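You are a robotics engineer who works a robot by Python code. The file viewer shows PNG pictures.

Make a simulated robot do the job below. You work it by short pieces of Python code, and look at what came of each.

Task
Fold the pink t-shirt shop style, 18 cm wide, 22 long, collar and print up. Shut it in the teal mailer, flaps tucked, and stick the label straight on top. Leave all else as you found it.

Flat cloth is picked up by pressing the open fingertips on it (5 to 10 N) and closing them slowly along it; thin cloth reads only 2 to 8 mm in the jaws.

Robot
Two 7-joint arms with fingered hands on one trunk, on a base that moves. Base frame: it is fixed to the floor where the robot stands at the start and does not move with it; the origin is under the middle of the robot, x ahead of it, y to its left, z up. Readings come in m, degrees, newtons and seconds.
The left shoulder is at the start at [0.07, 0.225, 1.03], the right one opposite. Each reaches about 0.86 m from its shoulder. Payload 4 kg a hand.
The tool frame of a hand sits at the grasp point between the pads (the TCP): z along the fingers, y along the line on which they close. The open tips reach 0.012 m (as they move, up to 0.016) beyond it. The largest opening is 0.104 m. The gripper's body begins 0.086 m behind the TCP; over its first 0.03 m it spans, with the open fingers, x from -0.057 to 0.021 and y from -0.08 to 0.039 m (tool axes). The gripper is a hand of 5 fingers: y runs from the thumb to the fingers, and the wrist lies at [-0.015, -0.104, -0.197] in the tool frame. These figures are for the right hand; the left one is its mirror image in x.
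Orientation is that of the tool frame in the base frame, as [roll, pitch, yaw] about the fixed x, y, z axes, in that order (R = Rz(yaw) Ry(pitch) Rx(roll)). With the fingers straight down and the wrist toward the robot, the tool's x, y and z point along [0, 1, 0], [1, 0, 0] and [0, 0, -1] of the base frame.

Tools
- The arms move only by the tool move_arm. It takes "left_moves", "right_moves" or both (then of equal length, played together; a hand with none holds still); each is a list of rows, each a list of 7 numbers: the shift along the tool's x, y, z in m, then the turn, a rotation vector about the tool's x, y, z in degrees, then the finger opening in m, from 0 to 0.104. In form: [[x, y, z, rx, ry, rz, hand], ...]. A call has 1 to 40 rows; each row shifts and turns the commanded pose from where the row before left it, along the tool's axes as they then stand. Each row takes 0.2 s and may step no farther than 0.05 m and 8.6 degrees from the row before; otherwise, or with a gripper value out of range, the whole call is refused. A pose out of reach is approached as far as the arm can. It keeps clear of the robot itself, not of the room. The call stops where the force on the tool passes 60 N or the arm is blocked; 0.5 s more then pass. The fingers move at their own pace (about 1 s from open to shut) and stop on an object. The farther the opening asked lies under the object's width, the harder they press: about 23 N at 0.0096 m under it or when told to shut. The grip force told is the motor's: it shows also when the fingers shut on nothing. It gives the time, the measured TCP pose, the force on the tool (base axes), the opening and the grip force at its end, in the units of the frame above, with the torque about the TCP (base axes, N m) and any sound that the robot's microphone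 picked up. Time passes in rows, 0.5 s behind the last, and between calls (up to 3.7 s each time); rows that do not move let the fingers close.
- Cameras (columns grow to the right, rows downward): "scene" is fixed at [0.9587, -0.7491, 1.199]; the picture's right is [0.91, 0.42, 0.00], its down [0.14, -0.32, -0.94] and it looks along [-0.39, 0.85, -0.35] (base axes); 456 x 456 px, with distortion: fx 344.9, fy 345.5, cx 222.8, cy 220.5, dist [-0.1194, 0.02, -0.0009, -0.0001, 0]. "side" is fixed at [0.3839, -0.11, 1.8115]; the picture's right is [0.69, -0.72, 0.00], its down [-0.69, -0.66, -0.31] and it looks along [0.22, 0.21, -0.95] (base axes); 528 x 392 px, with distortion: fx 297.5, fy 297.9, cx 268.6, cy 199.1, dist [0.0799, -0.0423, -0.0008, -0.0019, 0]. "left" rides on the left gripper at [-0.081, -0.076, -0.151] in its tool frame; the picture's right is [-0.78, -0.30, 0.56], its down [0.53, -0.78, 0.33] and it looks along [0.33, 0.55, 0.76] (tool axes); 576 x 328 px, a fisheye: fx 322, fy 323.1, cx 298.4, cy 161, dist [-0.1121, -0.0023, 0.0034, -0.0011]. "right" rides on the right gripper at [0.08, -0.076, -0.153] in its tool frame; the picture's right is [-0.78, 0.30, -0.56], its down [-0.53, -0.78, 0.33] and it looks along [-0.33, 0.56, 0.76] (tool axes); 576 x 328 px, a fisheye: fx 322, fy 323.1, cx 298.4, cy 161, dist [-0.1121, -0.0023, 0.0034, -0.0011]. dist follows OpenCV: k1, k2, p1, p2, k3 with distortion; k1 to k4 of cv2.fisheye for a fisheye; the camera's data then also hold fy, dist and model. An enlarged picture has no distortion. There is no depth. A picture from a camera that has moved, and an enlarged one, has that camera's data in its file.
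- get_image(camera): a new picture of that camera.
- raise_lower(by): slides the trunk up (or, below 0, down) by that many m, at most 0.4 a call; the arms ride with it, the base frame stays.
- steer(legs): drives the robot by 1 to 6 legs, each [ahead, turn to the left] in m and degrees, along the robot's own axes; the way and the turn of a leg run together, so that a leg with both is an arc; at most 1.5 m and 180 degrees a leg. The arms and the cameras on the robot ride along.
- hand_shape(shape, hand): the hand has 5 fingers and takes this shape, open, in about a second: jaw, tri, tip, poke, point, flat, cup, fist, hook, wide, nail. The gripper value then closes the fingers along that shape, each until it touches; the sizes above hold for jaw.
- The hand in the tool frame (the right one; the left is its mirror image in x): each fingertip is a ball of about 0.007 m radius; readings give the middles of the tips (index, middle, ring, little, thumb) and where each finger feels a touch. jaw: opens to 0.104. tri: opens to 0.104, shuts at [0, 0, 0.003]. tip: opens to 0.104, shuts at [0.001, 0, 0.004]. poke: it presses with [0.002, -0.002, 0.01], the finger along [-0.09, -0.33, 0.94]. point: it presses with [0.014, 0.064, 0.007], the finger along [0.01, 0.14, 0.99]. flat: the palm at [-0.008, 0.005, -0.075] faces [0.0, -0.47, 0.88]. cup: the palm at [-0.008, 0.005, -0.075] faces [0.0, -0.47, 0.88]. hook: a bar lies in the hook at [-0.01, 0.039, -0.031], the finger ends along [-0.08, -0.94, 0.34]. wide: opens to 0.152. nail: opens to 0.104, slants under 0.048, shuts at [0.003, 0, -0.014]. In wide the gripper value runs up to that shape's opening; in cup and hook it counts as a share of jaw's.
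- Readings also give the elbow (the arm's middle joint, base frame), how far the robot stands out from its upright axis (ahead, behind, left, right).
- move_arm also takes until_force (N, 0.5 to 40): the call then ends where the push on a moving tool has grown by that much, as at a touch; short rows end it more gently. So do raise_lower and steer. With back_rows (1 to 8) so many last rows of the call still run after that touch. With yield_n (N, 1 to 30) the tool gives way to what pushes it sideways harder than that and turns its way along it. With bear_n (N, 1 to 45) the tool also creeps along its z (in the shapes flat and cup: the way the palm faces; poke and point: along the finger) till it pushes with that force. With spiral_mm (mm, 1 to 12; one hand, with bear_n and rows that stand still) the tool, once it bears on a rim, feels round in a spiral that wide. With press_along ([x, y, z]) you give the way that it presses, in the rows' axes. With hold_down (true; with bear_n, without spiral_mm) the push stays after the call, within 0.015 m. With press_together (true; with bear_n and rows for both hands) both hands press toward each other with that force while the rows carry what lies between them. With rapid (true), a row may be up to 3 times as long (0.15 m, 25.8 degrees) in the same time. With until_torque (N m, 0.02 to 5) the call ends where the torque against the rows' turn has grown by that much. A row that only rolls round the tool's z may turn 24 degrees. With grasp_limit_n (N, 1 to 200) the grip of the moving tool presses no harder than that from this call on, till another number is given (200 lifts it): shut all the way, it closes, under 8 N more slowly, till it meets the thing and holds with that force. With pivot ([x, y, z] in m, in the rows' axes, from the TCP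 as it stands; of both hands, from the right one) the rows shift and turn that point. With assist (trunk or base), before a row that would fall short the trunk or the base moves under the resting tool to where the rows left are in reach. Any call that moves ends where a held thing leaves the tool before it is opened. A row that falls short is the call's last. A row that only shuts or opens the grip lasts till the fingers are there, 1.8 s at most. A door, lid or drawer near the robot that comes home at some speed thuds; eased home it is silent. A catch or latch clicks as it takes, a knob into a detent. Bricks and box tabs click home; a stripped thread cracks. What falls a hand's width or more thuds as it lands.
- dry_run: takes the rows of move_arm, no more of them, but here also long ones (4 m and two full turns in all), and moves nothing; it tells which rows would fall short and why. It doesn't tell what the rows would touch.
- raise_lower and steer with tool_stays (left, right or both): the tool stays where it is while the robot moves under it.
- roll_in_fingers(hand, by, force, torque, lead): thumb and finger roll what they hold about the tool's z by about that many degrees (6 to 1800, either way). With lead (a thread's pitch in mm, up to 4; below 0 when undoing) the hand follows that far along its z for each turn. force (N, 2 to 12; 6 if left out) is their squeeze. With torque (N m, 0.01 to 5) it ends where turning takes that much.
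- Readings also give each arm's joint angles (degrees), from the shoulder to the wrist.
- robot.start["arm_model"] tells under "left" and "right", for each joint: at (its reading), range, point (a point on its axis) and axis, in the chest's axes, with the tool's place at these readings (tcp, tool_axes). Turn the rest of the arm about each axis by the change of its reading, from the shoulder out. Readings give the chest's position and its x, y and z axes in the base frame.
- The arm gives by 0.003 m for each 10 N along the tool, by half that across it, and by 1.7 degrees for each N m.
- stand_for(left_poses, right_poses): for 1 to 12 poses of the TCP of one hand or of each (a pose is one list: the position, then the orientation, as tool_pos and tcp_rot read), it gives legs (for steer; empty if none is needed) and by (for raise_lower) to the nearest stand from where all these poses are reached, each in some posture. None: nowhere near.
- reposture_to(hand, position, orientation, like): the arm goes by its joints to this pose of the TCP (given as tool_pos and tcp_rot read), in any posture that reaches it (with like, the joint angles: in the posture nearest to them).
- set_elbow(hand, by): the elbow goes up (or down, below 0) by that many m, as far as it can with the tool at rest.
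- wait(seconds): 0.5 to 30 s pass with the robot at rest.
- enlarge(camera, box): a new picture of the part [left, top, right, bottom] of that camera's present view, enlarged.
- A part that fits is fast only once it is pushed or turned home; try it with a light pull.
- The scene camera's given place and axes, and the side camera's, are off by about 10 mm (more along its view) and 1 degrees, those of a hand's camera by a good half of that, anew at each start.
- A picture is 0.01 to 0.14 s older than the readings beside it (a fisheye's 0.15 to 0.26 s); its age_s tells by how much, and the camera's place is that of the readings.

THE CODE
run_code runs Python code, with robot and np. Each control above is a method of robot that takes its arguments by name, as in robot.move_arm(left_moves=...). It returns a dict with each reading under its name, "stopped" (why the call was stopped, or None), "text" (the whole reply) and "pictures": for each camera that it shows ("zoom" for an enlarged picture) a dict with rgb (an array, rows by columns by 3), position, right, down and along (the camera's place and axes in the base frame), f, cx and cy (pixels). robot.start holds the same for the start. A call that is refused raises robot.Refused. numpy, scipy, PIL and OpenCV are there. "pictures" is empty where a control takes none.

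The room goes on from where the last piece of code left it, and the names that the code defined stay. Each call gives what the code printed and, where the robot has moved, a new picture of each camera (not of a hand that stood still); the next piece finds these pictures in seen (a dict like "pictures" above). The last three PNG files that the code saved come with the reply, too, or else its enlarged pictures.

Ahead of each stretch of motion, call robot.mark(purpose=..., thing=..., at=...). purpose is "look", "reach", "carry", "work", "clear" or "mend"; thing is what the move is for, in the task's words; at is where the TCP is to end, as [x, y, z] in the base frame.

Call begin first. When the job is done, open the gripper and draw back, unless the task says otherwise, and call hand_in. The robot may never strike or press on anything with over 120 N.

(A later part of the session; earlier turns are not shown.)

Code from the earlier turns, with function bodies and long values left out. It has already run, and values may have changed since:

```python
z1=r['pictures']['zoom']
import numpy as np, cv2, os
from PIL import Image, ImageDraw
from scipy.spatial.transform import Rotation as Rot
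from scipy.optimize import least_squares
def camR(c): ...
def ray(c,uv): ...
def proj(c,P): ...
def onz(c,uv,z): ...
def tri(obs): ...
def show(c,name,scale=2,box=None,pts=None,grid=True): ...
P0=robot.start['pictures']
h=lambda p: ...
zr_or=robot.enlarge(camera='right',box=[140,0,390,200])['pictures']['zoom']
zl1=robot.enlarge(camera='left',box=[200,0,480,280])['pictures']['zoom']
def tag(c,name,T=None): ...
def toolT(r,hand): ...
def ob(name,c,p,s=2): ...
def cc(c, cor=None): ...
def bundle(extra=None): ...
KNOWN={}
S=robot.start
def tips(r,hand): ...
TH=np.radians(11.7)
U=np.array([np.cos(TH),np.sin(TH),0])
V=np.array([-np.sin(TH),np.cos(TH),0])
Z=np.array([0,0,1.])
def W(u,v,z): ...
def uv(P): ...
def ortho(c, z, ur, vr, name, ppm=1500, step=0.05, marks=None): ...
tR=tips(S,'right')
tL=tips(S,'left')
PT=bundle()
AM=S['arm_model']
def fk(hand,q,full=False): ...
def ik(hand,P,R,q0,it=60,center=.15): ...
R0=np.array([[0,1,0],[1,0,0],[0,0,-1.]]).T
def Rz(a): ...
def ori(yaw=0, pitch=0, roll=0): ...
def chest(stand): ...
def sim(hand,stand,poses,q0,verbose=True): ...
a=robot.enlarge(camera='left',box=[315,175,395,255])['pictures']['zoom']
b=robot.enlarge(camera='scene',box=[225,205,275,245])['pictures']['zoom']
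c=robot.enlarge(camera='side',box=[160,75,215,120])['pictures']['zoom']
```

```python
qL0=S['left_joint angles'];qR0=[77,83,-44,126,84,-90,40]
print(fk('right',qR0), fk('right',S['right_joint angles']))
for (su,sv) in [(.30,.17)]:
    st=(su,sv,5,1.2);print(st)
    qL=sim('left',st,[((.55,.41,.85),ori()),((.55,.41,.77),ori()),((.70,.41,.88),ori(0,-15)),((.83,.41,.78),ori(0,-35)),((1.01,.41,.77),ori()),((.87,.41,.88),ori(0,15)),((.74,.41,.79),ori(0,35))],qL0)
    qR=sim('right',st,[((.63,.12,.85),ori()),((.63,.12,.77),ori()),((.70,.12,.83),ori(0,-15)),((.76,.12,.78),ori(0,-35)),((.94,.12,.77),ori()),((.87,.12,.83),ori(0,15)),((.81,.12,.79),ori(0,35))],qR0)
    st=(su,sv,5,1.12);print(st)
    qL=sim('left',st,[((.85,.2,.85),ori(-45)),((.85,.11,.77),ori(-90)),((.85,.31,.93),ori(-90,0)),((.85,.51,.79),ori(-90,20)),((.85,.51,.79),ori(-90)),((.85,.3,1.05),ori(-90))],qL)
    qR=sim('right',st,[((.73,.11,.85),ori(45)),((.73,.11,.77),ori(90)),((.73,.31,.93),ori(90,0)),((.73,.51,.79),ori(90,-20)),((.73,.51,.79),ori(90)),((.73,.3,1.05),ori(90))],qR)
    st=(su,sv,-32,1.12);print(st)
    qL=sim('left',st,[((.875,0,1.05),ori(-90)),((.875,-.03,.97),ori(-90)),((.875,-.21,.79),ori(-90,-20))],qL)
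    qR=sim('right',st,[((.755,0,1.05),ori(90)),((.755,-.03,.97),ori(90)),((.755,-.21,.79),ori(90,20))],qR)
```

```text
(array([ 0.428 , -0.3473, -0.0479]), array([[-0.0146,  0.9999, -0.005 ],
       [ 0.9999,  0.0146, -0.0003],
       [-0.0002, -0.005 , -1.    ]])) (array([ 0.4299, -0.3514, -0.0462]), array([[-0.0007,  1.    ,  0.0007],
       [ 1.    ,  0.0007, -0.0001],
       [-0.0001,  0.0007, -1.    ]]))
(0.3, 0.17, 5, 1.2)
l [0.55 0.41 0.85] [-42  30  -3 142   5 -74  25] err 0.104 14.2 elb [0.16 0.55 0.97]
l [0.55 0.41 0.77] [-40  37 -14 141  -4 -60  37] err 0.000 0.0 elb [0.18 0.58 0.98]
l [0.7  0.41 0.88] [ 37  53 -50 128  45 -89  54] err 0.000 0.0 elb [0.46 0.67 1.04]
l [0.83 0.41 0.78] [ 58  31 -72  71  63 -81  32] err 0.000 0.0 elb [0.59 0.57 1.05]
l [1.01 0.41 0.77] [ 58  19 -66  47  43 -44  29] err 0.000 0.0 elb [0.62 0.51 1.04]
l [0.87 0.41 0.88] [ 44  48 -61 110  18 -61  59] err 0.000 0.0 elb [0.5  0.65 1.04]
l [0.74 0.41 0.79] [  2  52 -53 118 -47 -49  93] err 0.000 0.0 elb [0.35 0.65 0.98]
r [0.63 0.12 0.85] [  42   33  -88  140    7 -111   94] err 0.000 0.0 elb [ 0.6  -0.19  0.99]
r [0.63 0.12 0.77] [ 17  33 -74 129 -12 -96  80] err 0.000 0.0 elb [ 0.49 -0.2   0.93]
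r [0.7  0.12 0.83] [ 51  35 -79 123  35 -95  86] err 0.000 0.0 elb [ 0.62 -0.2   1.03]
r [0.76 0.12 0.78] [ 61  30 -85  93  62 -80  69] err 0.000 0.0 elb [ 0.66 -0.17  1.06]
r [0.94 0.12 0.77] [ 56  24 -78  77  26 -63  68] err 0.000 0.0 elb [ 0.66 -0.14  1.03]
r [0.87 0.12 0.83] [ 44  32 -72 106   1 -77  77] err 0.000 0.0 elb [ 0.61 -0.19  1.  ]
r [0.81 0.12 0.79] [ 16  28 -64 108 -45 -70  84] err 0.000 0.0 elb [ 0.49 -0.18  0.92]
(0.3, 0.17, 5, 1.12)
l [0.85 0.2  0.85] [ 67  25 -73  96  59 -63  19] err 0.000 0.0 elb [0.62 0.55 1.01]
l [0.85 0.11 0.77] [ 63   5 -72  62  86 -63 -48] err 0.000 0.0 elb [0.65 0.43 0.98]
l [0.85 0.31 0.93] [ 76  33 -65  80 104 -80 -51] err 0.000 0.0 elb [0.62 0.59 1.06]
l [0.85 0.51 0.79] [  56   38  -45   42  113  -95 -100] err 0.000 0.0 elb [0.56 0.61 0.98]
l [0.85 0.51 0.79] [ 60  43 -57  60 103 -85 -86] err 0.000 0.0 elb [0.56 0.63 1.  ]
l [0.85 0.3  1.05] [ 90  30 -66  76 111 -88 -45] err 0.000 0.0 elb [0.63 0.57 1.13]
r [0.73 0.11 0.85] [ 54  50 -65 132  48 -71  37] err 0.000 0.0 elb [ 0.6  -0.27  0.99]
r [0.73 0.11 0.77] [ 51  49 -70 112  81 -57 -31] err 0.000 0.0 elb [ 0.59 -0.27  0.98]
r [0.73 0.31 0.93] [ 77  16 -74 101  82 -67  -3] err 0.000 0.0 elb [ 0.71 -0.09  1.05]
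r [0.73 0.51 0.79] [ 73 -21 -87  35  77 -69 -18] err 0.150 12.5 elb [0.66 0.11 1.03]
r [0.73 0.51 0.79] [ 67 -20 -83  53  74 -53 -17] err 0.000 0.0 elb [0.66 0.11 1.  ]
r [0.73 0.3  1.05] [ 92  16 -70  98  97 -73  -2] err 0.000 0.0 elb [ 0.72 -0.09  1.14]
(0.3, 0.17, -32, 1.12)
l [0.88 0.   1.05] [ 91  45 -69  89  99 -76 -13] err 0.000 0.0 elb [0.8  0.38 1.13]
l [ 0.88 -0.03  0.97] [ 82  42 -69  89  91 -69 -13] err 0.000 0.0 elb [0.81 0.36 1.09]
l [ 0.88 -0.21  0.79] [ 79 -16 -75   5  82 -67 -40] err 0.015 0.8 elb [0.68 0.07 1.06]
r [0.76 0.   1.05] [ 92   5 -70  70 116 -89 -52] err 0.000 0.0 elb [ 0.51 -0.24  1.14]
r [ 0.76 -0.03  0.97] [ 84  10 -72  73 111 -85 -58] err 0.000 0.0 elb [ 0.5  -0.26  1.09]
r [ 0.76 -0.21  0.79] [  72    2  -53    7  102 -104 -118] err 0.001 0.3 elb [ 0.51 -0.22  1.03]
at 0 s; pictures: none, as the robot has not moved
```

```python
from scipy.interpolate import CubicSpline, PchipInterpolator
from scipy.spatial.transform import Slerp, RotationSpline
LAST=S
def rep(r,hands=('left','right')):
    global LAST
    LAST=r
    print('t=%.1f stopped:'%r['clock'],r['stopped'])
    for h_ in hands:
        T=toolT(r,h_)
        print(h_[0],'uvz',uv(T[:3,3]),'ypr',np.round(ypr(T[:3,:3]),1),'F',np.round(uv(r[h_+'_contact_force']),1),'w',r[h_+'_grip_width'],'gf',r[h_+'_gripper_force'],'q',np.round(r[h_+'_joint angles']).astype(int))
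    std=('clock','left_tool_pos','left_tcp_rot','left_contact_force','left_moment','left_grip_width','left_gripper_force','left_shape','left_fingertips','left_joint angles','left_elbow','right_tool_pos','right_tcp_rot','right_contact_force','right_moment','right_grip_width','right_gripper_force','right_shape','right_fingertips','right_joint angles','right_elbow','trunk travel','robot x, y','stands out','chest position','chest axes')
    for l in r['text'].split('\n'):
        if l.strip() and not l.startswith(std): print('  |',l)
    return r
def ypr(R):
    M=(Rz(np.degrees(TH))@R0).T@R
    a=Rot.from_matrix(M).as_euler('ZXY',degrees=True); return np.array([-a[0],-a[1],a[2]])
def base():
    x,y,hd=LAST['robot x, y, heading']; p=uv([x,y,0]); return p[0],p[1],hd-np.degrees(TH),LAST['chest position'][2]
def cur(hand):
    T=toolT(LAST,hand); return uv(T[:3,3]),T[:3,:3]
def torows(hand,poses,start=None):
    p,R=start or cur(hand); p=W(*p); rows=[]
    for q,Rq,w in poses:
        q=W(*q); rows.append([*(R.T@(q-p)),*np.degrees(Rot.from_matrix(R.T@Rq).as_rotvec()),w]); p,R=q,Rq
    return [[float(x) for x in r] for r in rows]
def spline(hand,keys,w0=None,start=None):
    # keys: (row number, uvz, R, opening); a smooth path through them from where the hand is
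    p,R=start or cur(hand); w0=min(.104,LAST[hand+'_grip_width']) if w0 is None else w0
    t=[0]+[k[0] for k in keys]; P=np.array([p]+[k[1] for k in keys],float); ws=[w0]+[k[3] for k in keys]
    Rs=[R]+[k[2] for k in keys]
    n=np.arange(1,t[-1]+1)
    Y=np.array([ypr(r) for r in Rs]); Y[:,0]=np.degrees(np.unwrap(np.radians(Y[:,0])))
    Pp=PchipInterpolator(t,P)(n); Yp=PchipInterpolator(t,Y)(n); Wp=np.interp(n,t,ws)
    return [(Pp[i],ori(*Yp[i]),float(Wp[i])) for i in range(len(n))]
def chk(rows):
    a=np.array(rows); return len(rows),round(np.linalg.norm(a[:,:3],axis=1).max(),3),round(np.linalg.norm(a[:,3:6],axis=1).max(),1)
def euler(R): return Rot.from_matrix(R).as_euler('xyz',degrees=True).tolist()
def zoom(cam,box):
    return tag(robot.enlarge(camera=cam,box=[int(b) for b in box])['pictures']['zoom'],cam)
def grab(cam): return tag(robot.get_image(camera=cam)['pictures'][cam],cam)
def arcs(legs,x,y,hd):
    for d,t in legs:
        t=np.radians(t);h0=np.radians(hd)
        k=d*np.sinc(t/2/np.pi); x+=k*np.cos(h0+t/2);y+=k*np.sin(h0+t/2);hd+=np.degrees(t)
    return x,y,hd
print(ypr(ori(20,10,5)))
b=base();print(b)
s=least_squares(lambda x:np.array(arcs([(.07,x[0]),(x[1],0),(.07,x[2])],*b[:3]))-[.265,.22,3],[55,.22,-40]).x
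legs=[[.07,float(s[0])],[float(s[1]),0],[.07,float(s[2])]];print(legs)
robot.mark(purpose='reach',thing='pink t-shirt',at=W(.635,.118,.80).tolist())
rep(robot.raise_lower(by=.16,tool_stays='both'))
rep(robot.reposture_to(hand='right',position=[.43,-.13,.95],orientation=[180,0,90],like=[50,38,-80,132,35,-100,88]))
```

```text
[20. 10.  5.]
(np.float64(-0.0007729641486491737), np.float64(0.0016919002408248124), np.float64(-11.6), 1.0299)
[[0.07, 61.19753544161471], [0.21854157989516854, 0], [0.07, -46.59753544161203]]
t=2.9 stopped: None
l uvz [0.5079 0.3389 0.9652] ypr [-11.7  -0.1  -0. ] F [0.7 2.  2. ] w 0.1037 gf 0.0 q [ -8  54  28 123  58 -86  12]
r uvz [ 0.3499 -0.4311  0.9828] ypr [-11.7   0.    0. ] F [-0.7 -0.9 -1.7] w 0.1037 gf 0.2 q [  58   92  -61  133 -118   61 -131]
t=7.8 stopped: None
l uvz [0.508  0.3388 0.9661] ypr [-11.7  -0.1  -0. ] F [0.6 0.9 2.2] w 0.1037 gf 0.1 q [ -8  54  28 123  58 -86  12]
r uvz [ 0.3946 -0.2144  0.9502] ypr [-11.6  -0.    0.1] F [0.4 0.2 0.1] w 0.1037 gf 0.0 q [  60   45  -68  137   38 -100   78]
at 8 s; pictures: scene, right, side
```

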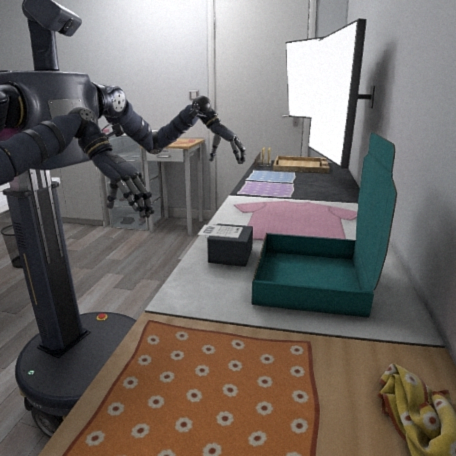

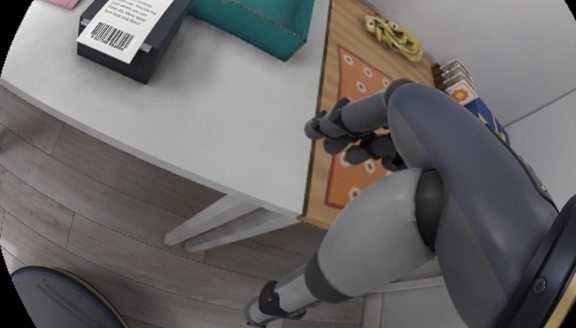

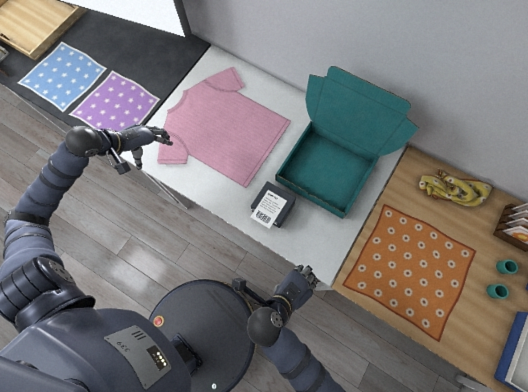

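```python
zr_lab=zoom('right',[60,0,220,110]); zr_box=zoom('right',[150,0,400,160])
robot.mark(purpose='reach',thing='pink t-shirt',at=W(.635,.118,.80).tolist())
rep(robot.steer(legs=legs)); print(base())
show(zr_lab,'a.png',2)
```

```text
t=14.5 stopped: None
l uvz [0.6738 0.6741 0.966 ] ypr [ 2.5  0.  -0. ] F [0.8 1.3 1.7] w 0.1037 gf 0.0 q [ -8  54  28 123  58 -86  12]
r uvz [0.6998 0.1099 0.9502] ypr [ 2.6 -0.1  0. ] F [ 0.  -0.8 -0.6] w 0.1037 gf 0.2 q [  60   45  -68  137   38 -100   78]
(np.float64(0.2669640382744593), np.float64(0.22248571250350666), np.float64(2.6000000000000014), 1.1896)
at 15 s; pictures: scene, right, left, side, a.png
```

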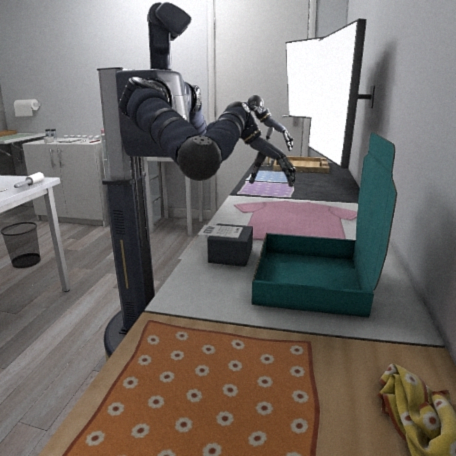

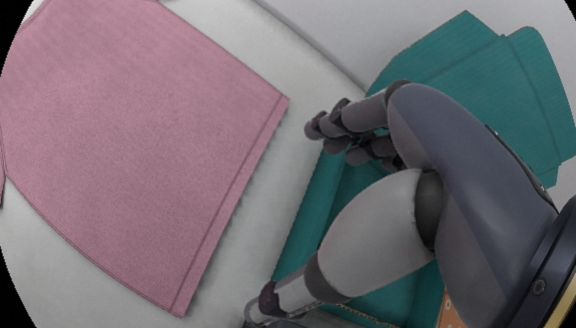

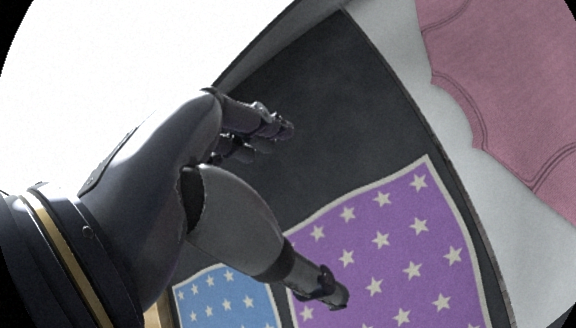

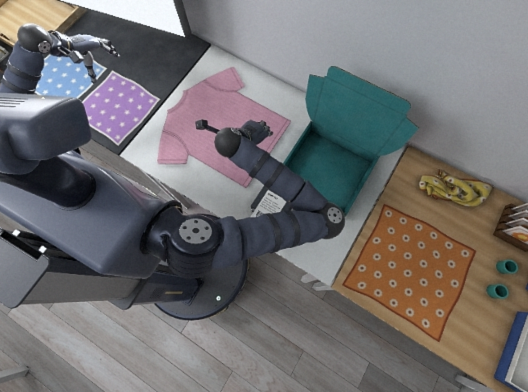

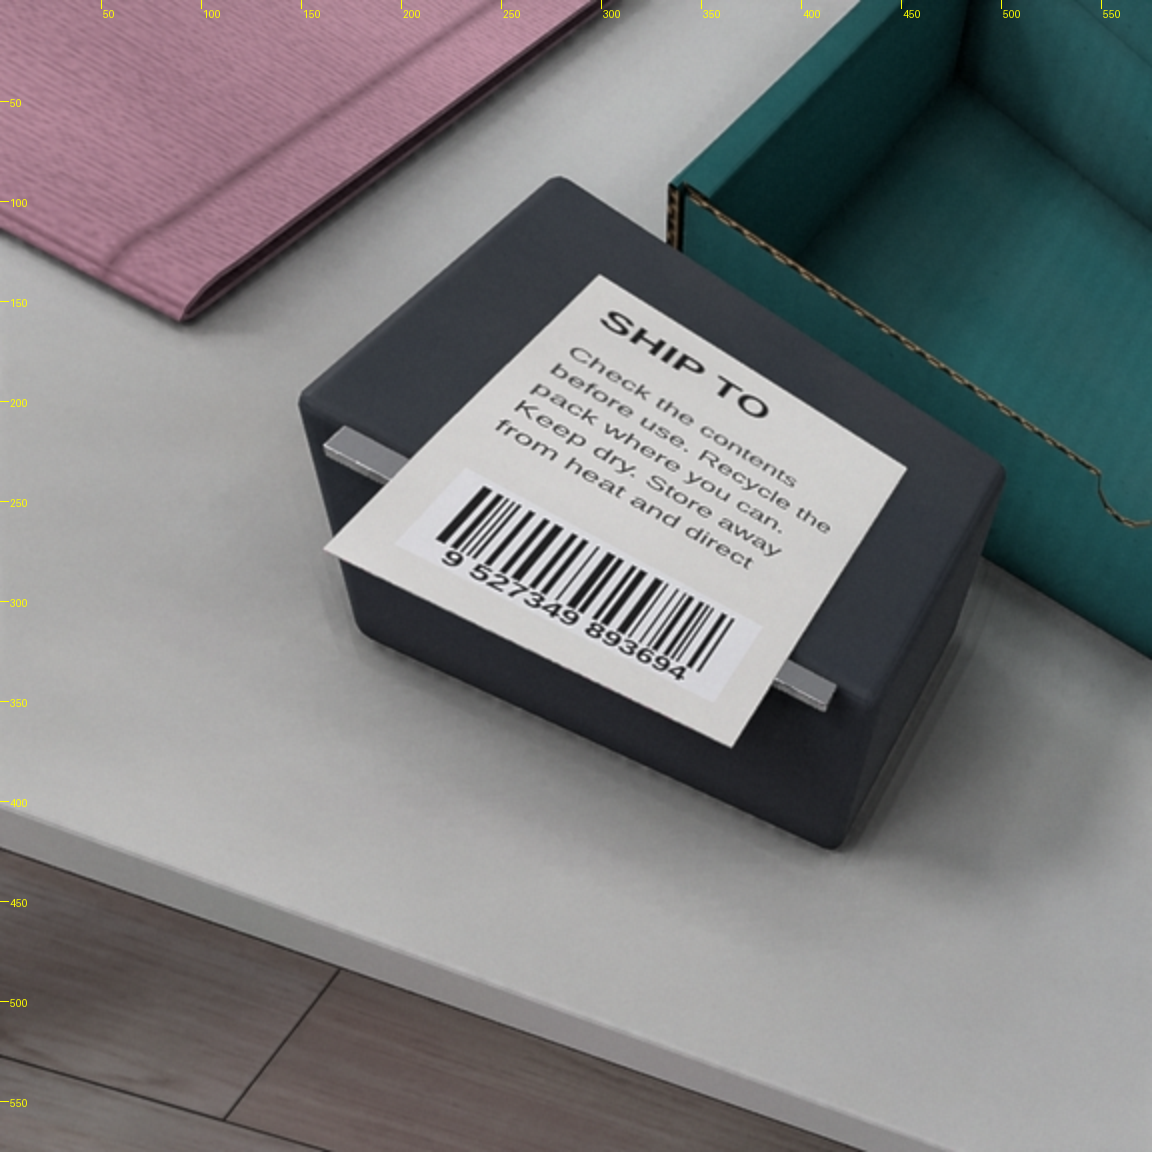

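```python
for n,p in zip(['labTL','labTR','labBR','labBL','hemN','bFL'],[(599,275),(907,468),(732,747),(324,549),(184,321),(669,186)]): ob(n,zr_lab,p)
zr3=zoom('right',[20,20,330,328]); zl3=zoom('left',[370,0,576,260])
names=['hemN','hemF','apN','slL','slU','apF','sfL','c1','c2']
show(zr3,'a.png',2,pts=proj(cc(zr3),[PT[n] for n in names]));show(zl3,'b.png',2,pts=proj(cc(zl3),[PT[n] for n in names]))
print(proj(cc(zr3),[PT[n] for n in names])*2);print(proj(cc(zl3),[PT[n] for n in names])*2)
```

```text
[[ 457.0969  732.7469]
 [ 568.8667  524.0716]
 [ 120.5699  595.6696]
 [  85.7182  649.4971]
 [-389.5552  672.5462]
 [ 427.6259  406.3203]
 [ 453.0605  404.1969]
 [  -7.2311  328.7285]
 [ 168.3034  302.808 ]]
[[2677.6487  263.9393]
 [1000.9474  268.6476]
 [1072.6719  863.9724]
 [1245.4624  901.9027]
 [1103.0308 1128.3297]
 [ 572.728   581.8776]
 [ 563.4487  552.2163]
 [ 509.5997  884.4778]
 [ 438.3181  793.226 ]]
at 15 s; pictures: a.png, b.png
```

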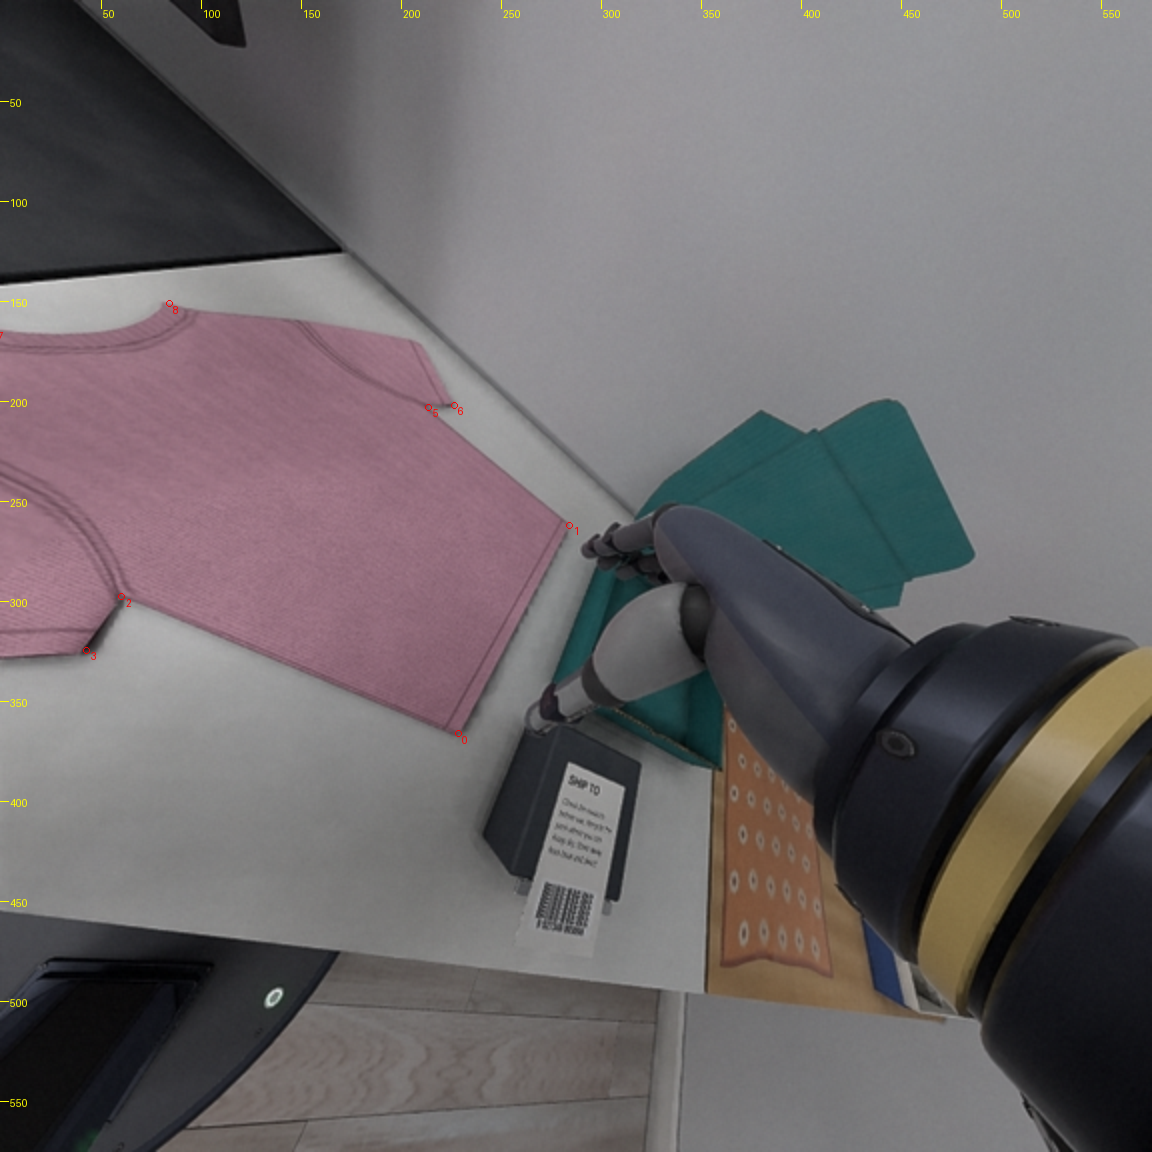

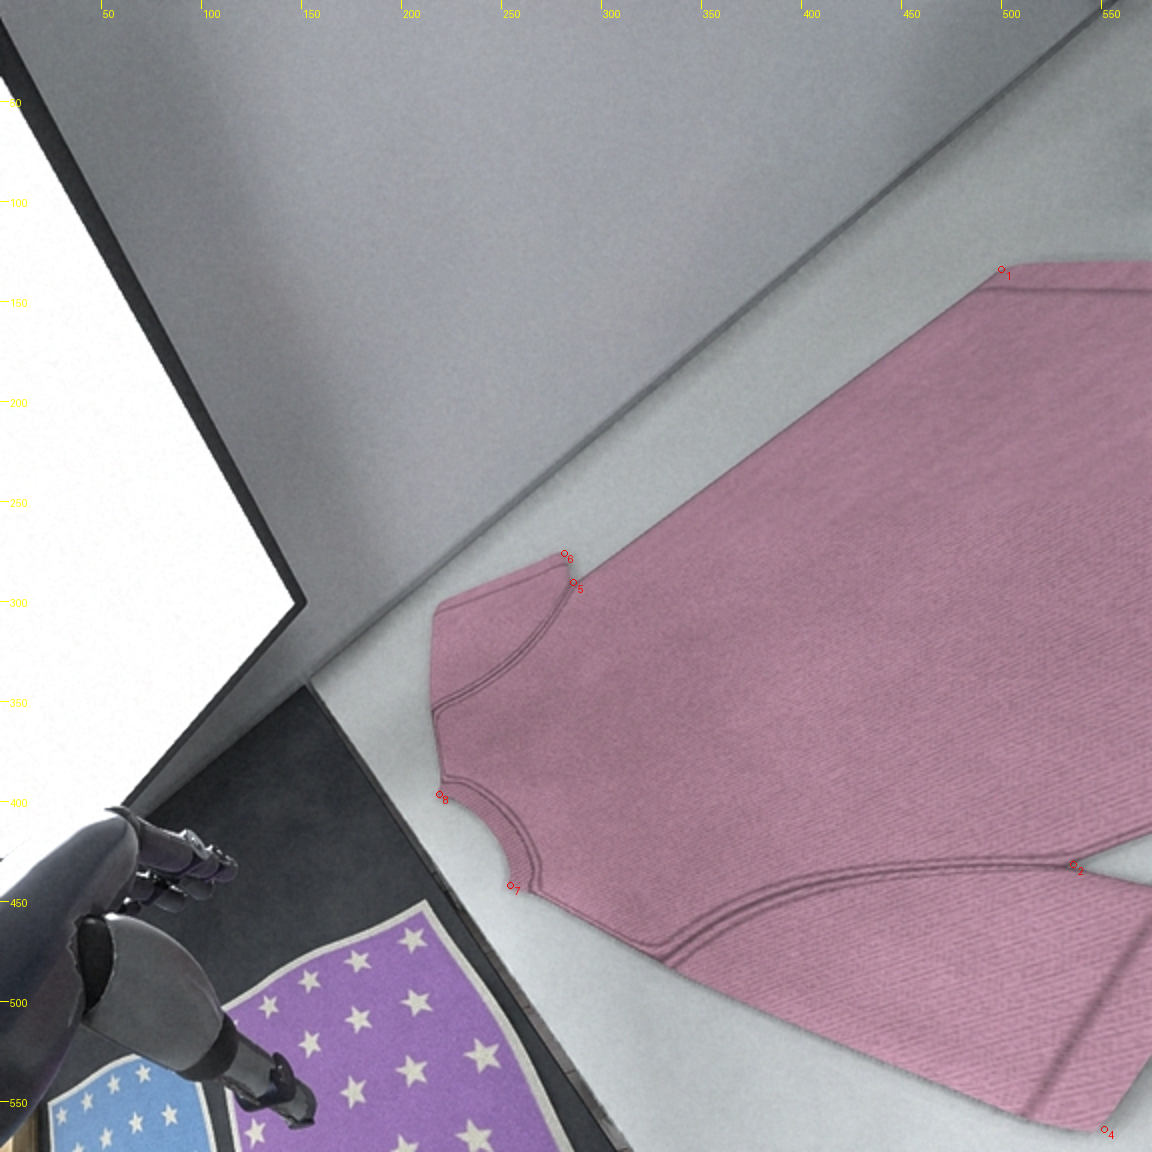

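```python
def mv(L=None,R=None,dry=False,hands=None,**kw):
    a={}
    if L is not None: a['left_moves']=torows('left',L) if isinstance(L[0],tuple) else L
    if R is not None: a['right_moves']=torows('right',R) if isinstance(R[0],tuple) else R
    print([chk(v) for v in a.values()])
    if dry:
        r=robot.dry_run(**a); print(r['text']); return r
    return rep(robot.move_arm(**a,**kw),hands or [k[:-6] for k in a])
L=spline('left',[(7,(.60,.48,.85),ori(),.05),(13,(.560,.412,.790),ori(),.032)])
R=spline('right',[(7,(.66,.125,.85),ori(),.05),(13,(.642,.125,.790),ori(),.028)])
mv(L,R,dry=True)
```

```text
[(13, np.float64(0.043), np.float64(0.5)), (13, np.float64(0.018), np.float64(0.6))]
left hand would fall short: row 6, 7, 8, 9, 11 (row 6: joint 4 at its end (1 is at the shoulder); short by 0.026 m and 0.0 degrees; another posture of the arm reaches the last pose; with assist the robot looks for a place from which the rows are in reach)
left fingertips at the last pose, as now bent (base frame): [[0.523, 0.523, 0.787], [0.52, 0.539, 0.786], [0.518, 0.556, 0.79], [0.512, 0.57, 0.809], [0.407, 0.505, 0.788]]
right fingertips at the last pose, as now bent (base frame): [[0.659, 0.27, 0.787], [0.664, 0.254, 0.786], [0.667, 0.237, 0.79], [0.668, 0.222, 0.809], [0.546, 0.24, 0.788]]
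at 15 s; pictures: scene, side
```

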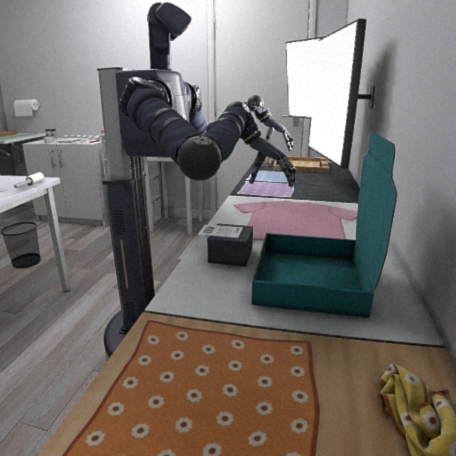

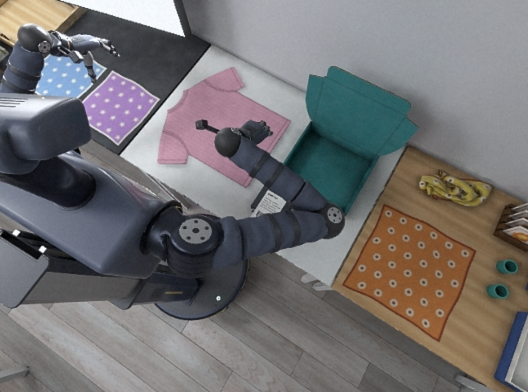

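```python
robot.mark(purpose='reach',thing='pink t-shirt',at=W(.56,.412,.79).tolist())
rep(robot.raise_lower(by=.06,tool_stays='both'))
L=spline('left',[(7,(.60,.49,.84),ori(),.05),(13,(.560,.412,.790),ori(),.032)])
R=spline('right',[(7,(.66,.125,.85),ori(),.05),(13,(.642,.125,.790),ori(),.028)])
d=mv(L,R,dry=True)
if 'short' not in d['text'].replace('fall short: none',''):
    mv(L,R)
```

```text
t=16.1 stopped: None
l uvz [0.674  0.674  0.9649] ypr [ 2.5 -0.1  0. ] F [0.6 1.5 1.4] w 0.1037 gf 0.1 q [-13  49  25 121  51 -79   8]
r uvz [0.7004 0.1105 0.9496] ypr [ 2.7 -0.1  0. ] F [-0.9 -1.2 -1. ] w 0.1037 gf 0.0 q [ 53  46 -74 134  28 -93  79]
[(13, np.float64(0.042), np.float64(0.5)), (13, np.float64(0.018), np.float64(0.6))]
every row is in reach
left fingertips at the last pose, as now bent (base frame): [[0.523, 0.523, 0.788], [0.521, 0.539, 0.787], [0.518, 0.556, 0.791], [0.512, 0.57, 0.81], [0.407, 0.505, 0.789]]
right fingertips at the last pose, as now bent (base frame): [[0.659, 0.269, 0.787], [0.663, 0.253, 0.786], [0.667, 0.236, 0.79], [0.668, 0.221, 0.809], [0.545, 0.24, 0.788]]
[(13, np.float64(0.042), np.float64(0.5)), (13, np.float64(0.018), np.float64(0.6))]
t=19.1 stopped: None
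l uvz [0.5597 0.4115 0.7909] ypr [0.1 0.1 0.1] F [0.2 2.8 1.9] w 0.032 gf 0.1 q [-34  15 -15 133  -9 -62  21]
r uvz [0.6416 0.1243 0.79  ] ypr [-0.1 -0.2 -0.1] F [-1.   1.3  0. ] w 0.0278 gf 0.0 q [ 35  41 -88 122   0 -83  90]
  | left joints allow a turn about the tool's z of: [300.0, -30.0]
  | right joints allow a turn about the tool's z of: [70.0, -80.0]
at 19 s; pictures: scene, right, left, side
```

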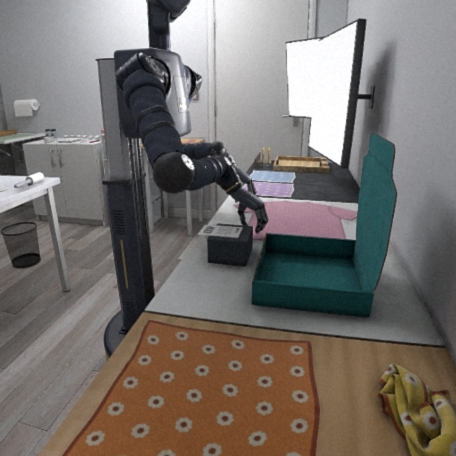

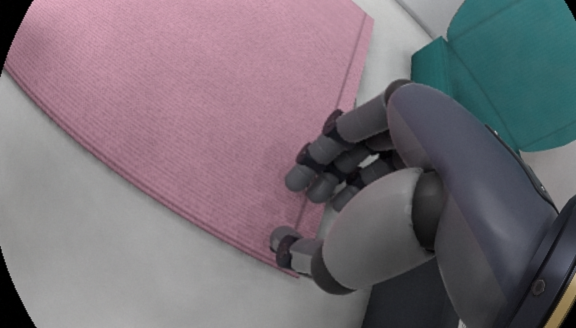

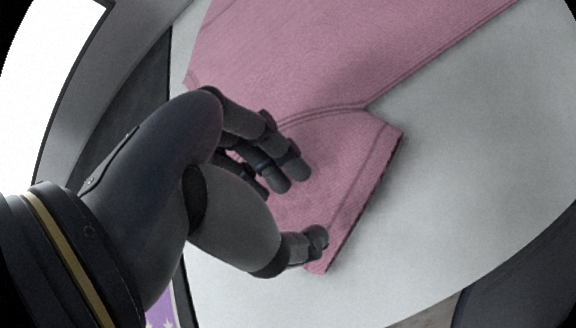

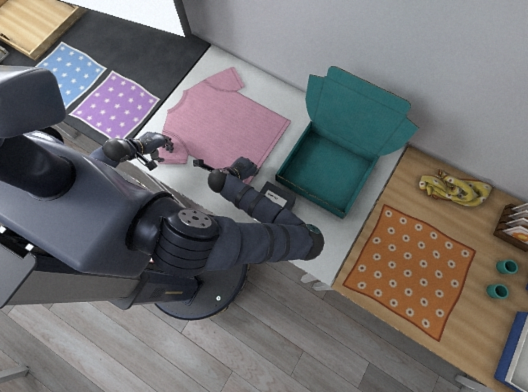

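```python
for h_ in('left','right'): print(h_,np.array(LAST[h_+'_fingertips']),uv(tips(LAST,h_)))
zr4=zoom('right',[220,140,380,300]); zl4=zoom('left',[250,100,430,290])
def drop(h_,z=.762):
    t=tips(LAST,h_).copy(); t2=t.copy(); t2[:,2]=z; return np.r_[t[[0,1,4]],t2[[0,1,4]]]
show(zr4,'a.png',2,pts=proj(cc(zr4),np.r_[drop('right'),[PT['hemN']]]));show(zl4,'b.png',2,pts=proj(cc(zl4),np.r_[drop('left'),[PT['slU'],PT['slL'],PT['apN']]]))
```

```text
left [[-0.0061  0.0234  0.0042]
 [ 0.0105  0.0244  0.0047]
 [ 0.0279  0.0237 -0.0002]
 [ 0.0432  0.0262 -0.0123]
 [-0.0002 -0.0226  0.0024]] [[0.5831 0.4054 0.7867]
 [0.5841 0.422  0.7863]
 [0.5833 0.4394 0.7912]
 [0.5858 0.4547 0.8033]
 [0.5371 0.4112 0.7885]]
right [[ 0.0063  0.0189  0.003 ]
 [-0.0113  0.0206  0.0031]
 [-0.0268  0.022   0.0007]
 [-0.0431  0.0238 -0.0116]
 [ 0.     -0.0174  0.0019]] [[0.6605 0.1305 0.7869]
 [0.6622 0.1129 0.7868]
 [0.6636 0.0974 0.7893]
 [0.6654 0.0811 0.8016]
 [0.6242 0.1243 0.7882]]
at 19 s; pictures: a.png, b.png
```

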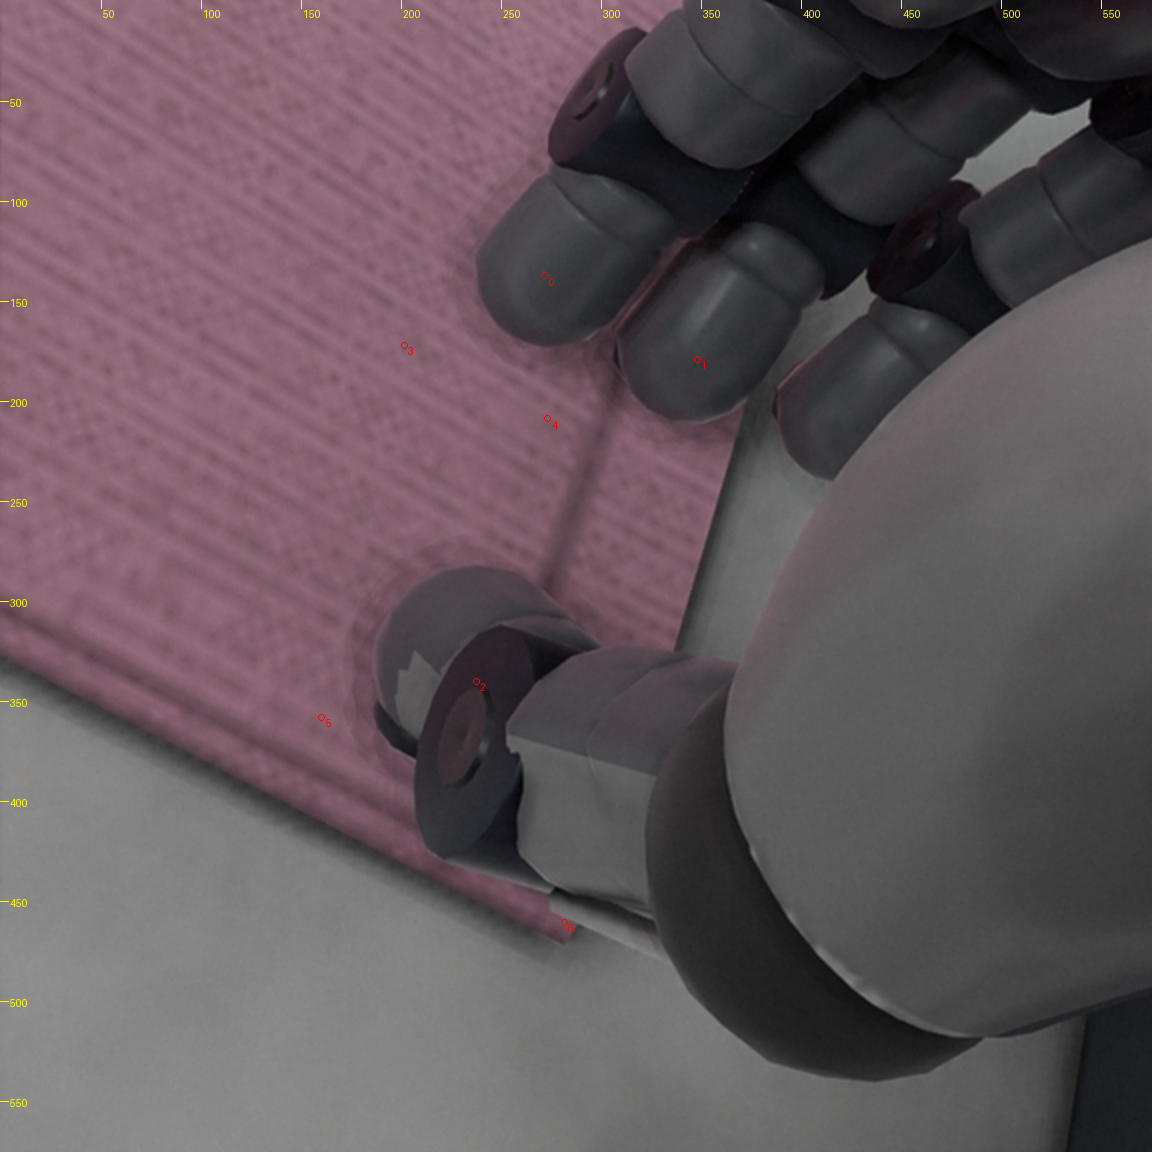

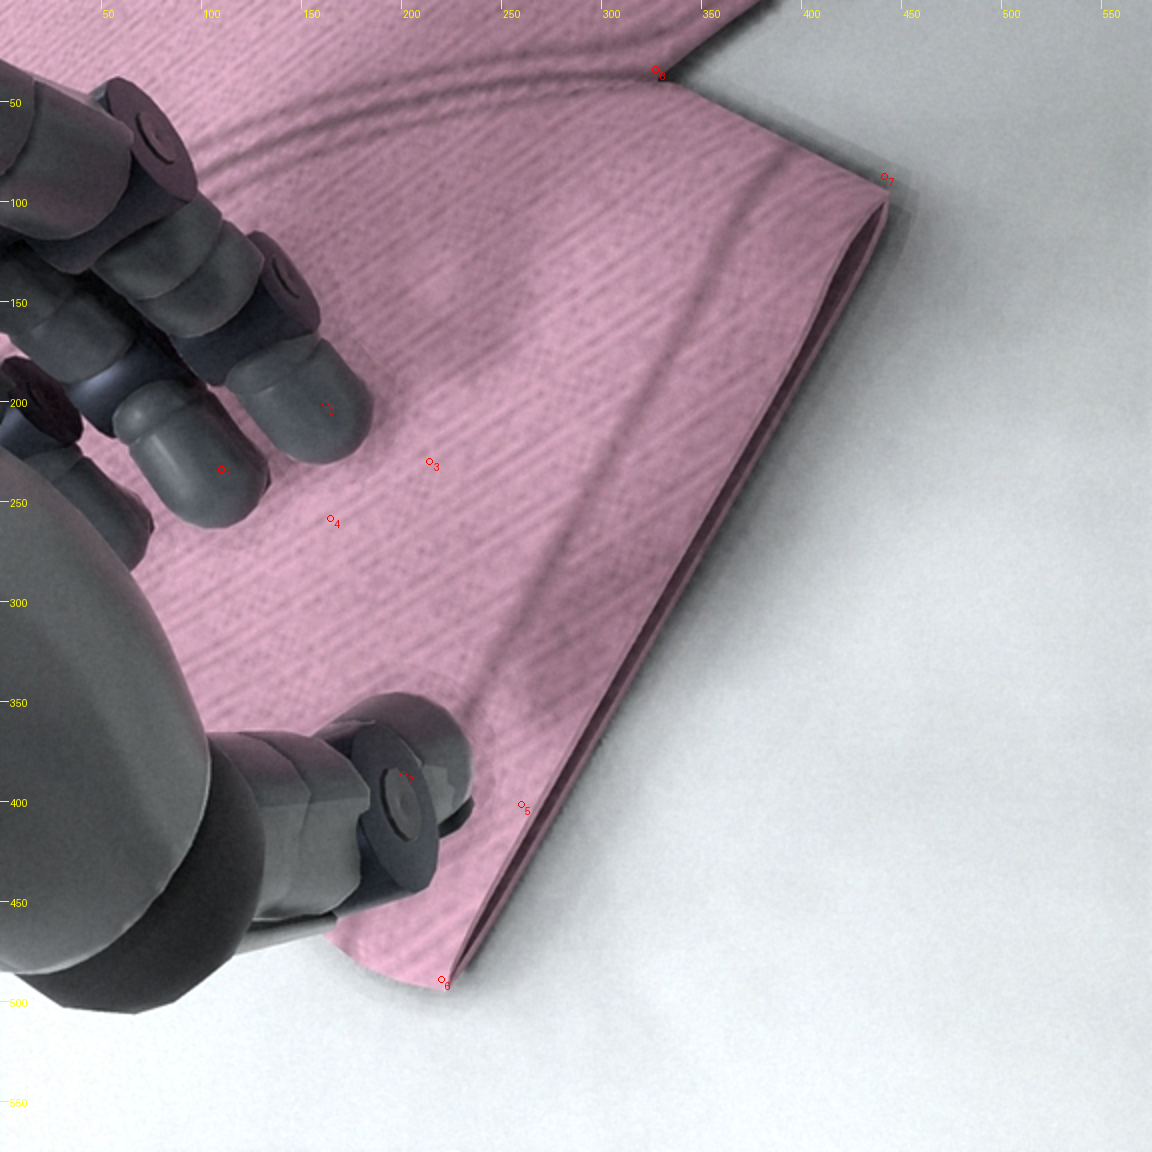

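```python
robot.mark(purpose='reach',thing='pink t-shirt',at=W(.561,.412,.771).tolist())
L=spline('left',[(3,(.561,.412,.776),ori(0,2),.032)],w0=.032); R=spline('right',[(3,(.638,.125,.776),ori(0,2),.028)],w0=.028)
L+=[L[-1]]*5;R+=[R[-1]]*5
r=mv(L,R,bear_n=7)
for h_ in('left','right'): print(h_,uv(tips(LAST,h_)))
print(r['text'])
```

```text
[(8, np.float64(0.005), np.float64(0.6)), (8, np.float64(0.005), np.float64(0.7))]
t=21.2 stopped: None
l uvz [0.5609 0.4127 0.7754] ypr [0.1 1.8 0.1] F [-0.2  0.2  3.5] w 0.0336 gf 0.1 q [-35  15 -14 130 -10 -56  22]
r uvz [0.6391 0.1257 0.7737] ypr [-0.   2.1  0.2] F [-0. -2.  7.] w 0.0269 gf 0.1 q [ 33  40 -89 120  -6 -81  92]
  | left_mean force: [0.11, 0.87, 3.04]
  | right_mean force: [-0.11, -2.08, 9.45]
  | left joints allow a turn about the tool's z of: [300.0, -20.0]
  | right joints allow a turn about the tool's z of: [50.0, -90.0]
left [[0.5845 0.4067 0.7719]
 [0.5839 0.4236 0.7725]
 [0.5846 0.4407 0.7764]
 [0.5867 0.4559 0.7886]
 [0.5376 0.4124 0.7718]]
right [[0.66   0.1329 0.7713]
 [0.6595 0.1145 0.7707]
 [0.6611 0.0989 0.7737]
 [0.6617 0.0827 0.7859]
 [0.6178 0.1259 0.7698]]
clock: 21.2
left_tool_pos: [0.4656, 0.5179, 0.7754]
left_tcp_rot: [178.2, -0.1, 101.8]
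left_contact_force: [-0.2, 0.2, 3.5]
left_mean force: [0.11, 0.87, 3.04]
left_moment: [0.02, 0.05, 0.25]
left_grip_width: 0.0336
left_gripper_force: 0.1
left_shape: jaw
left_fingertips: [[-0.0061, 0.0234, 0.0042], [0.0108, 0.0229, 0.0036], [0.0279, 0.0237, -0.0002], [0.0432, 0.0262, -0.0123], [-0.0003, -0.0235, 0.0029]]
left_joint angles: [-34.8, 15.0, -14.4, 129.9, -10.1, -56.0, 22.0]
left_elbow: [0.046, 0.543, 0.975]
right_tool_pos: [0.6003, 0.2527, 0.7737]
right_tcp_rot: [177.9, -0.2, 101.7]
right_contact_force: [0.4, -2.0, 7.0]
right_mean force: [-0.11, -2.08, 9.45]
right_moment: [0.13, 0.04, -0.04]
right_grip_width: 0.0269
right_gripper_force: 0.1
right_shape: jaw
right_fingertips: [[0.0072, 0.0208, 0.0032], [-0.0112, 0.0203, 0.0037], [-0.0268, 0.022, 0.0007], [-0.043, 0.0231, -0.0115], [0.0002, -0.0214, 0.0031]]
right_joint angles: [32.6, 40.5, -88.8, 120.2, -5.8, -81.1, 92.2]
right_elbow: [0.525, -0.089, 1.027]
left joints allow a turn about the tool's z of: [300.0, -20.0]
right joints allow a turn about the tool's z of: [50.0, -90.0]
trunk travel left (down, up): [-0.745, 0.195]
robot x, y, heading: [0.2163, 0.272, 14.3]
stands out: [0.43, 0.27, 0.37, 0.49]
chest position: [0.214, 0.2701, 1.2491]
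chest axes: [[0.9694, 0.2453, 0.0004], [-0.2453, 0.9694, 0.0001], [-0.0003, -0.0002, 1.0]]
at 21 s; pictures: scene, right, left, side
```

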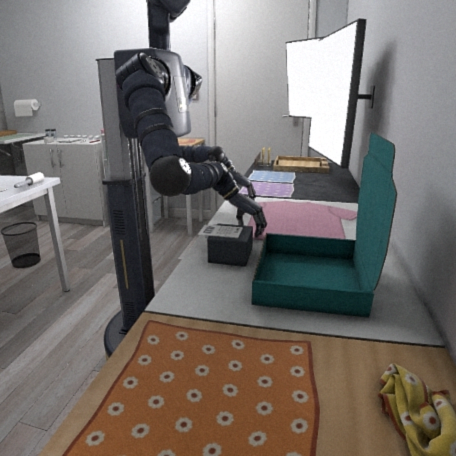

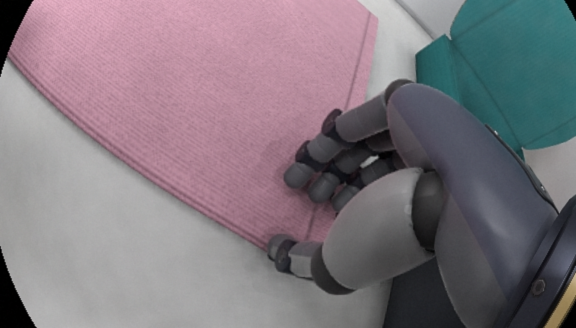

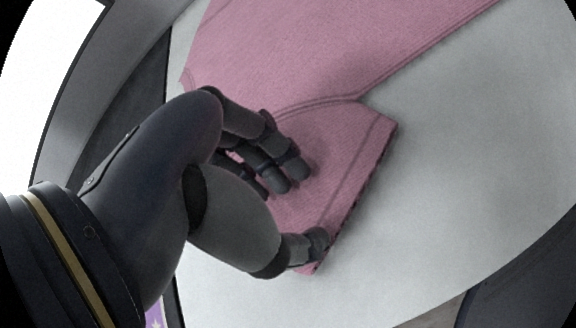

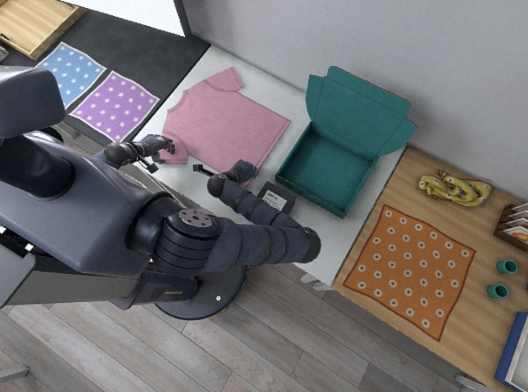

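```python
robot.mark(purpose='reach',thing='pink t-shirt',at=W(.577,.412,.773).tolist())
def pinchrows(w0,n,pre,sgn,post=2,pitch=0):
    rows=[[0,0,0,0,0,0,w0]]*pre; dw=w0/n
    for i in range(n): rows=rows+[[0,sgn*dw/2*np.cos(np.radians(pitch)),sgn*dw/2*np.sin(np.radians(pitch)),0,0,0,max(0.,w0-dw*(i+1))]]
    return [[float(x) for x in r] for r in rows+[[0,0,0,0,0,0,0]]*post]
r=mv(pinchrows(.032,8,5,1,pitch=2),pinchrows(.028,8,5,1,pitch=2),bear_n=8)
for h_ in('left','right'): print(h_,uv(tips(LAST,h_)))
zr4=zoom('right',[220,140,380,300]); zl4=zoom('left',[250,100,430,290])
show(zr4,'a.png',1.5);show(zl4,'b.png',1.5)
```

```text
[(15, np.float64(0.002), np.float64(0.0)), (15, np.float64(0.002), np.float64(0.0))]
t=24.7 stopped: None
l uvz [0.5779 0.4125 0.7722] ypr [0.1 2.3 0.1] F [-1.6  2.7  7.2] w 0.0064 gf 22.3 q [-32  14 -14 128  -9 -56  22]
r uvz [0.652  0.1261 0.7719] ypr [-0.   2.6  0.3] F [ 0.1 -2.6  8.2] w 0.0058 gf 23.1 q [ 33  40 -88 118  -5 -79  92]
  | left_mean force: [-2.13, 2.26, 8.25]
  | right_mean force: [-0.84, -2.56, 8.85]
  | left joints allow a turn about the tool's z of: [300.0, -20.0]
  | right joints allow a turn about the tool's z of: [80.0, -90.0]
left [[0.5902 0.4054 0.7689]
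 [0.5852 0.4233 0.7703]
 [0.5858 0.4392 0.7725]
 [0.5854 0.455  0.7851]
 [0.578  0.4103 0.7734]]
right [[0.6614 0.1346 0.7694]
 [0.6611 0.1144 0.7679]
 [0.6575 0.0996 0.7719]
 [0.6579 0.0846 0.7837]
 [0.6484 0.1278 0.7725]]
at 25 s; pictures: scene, right, left, side, a.png, b.png
```

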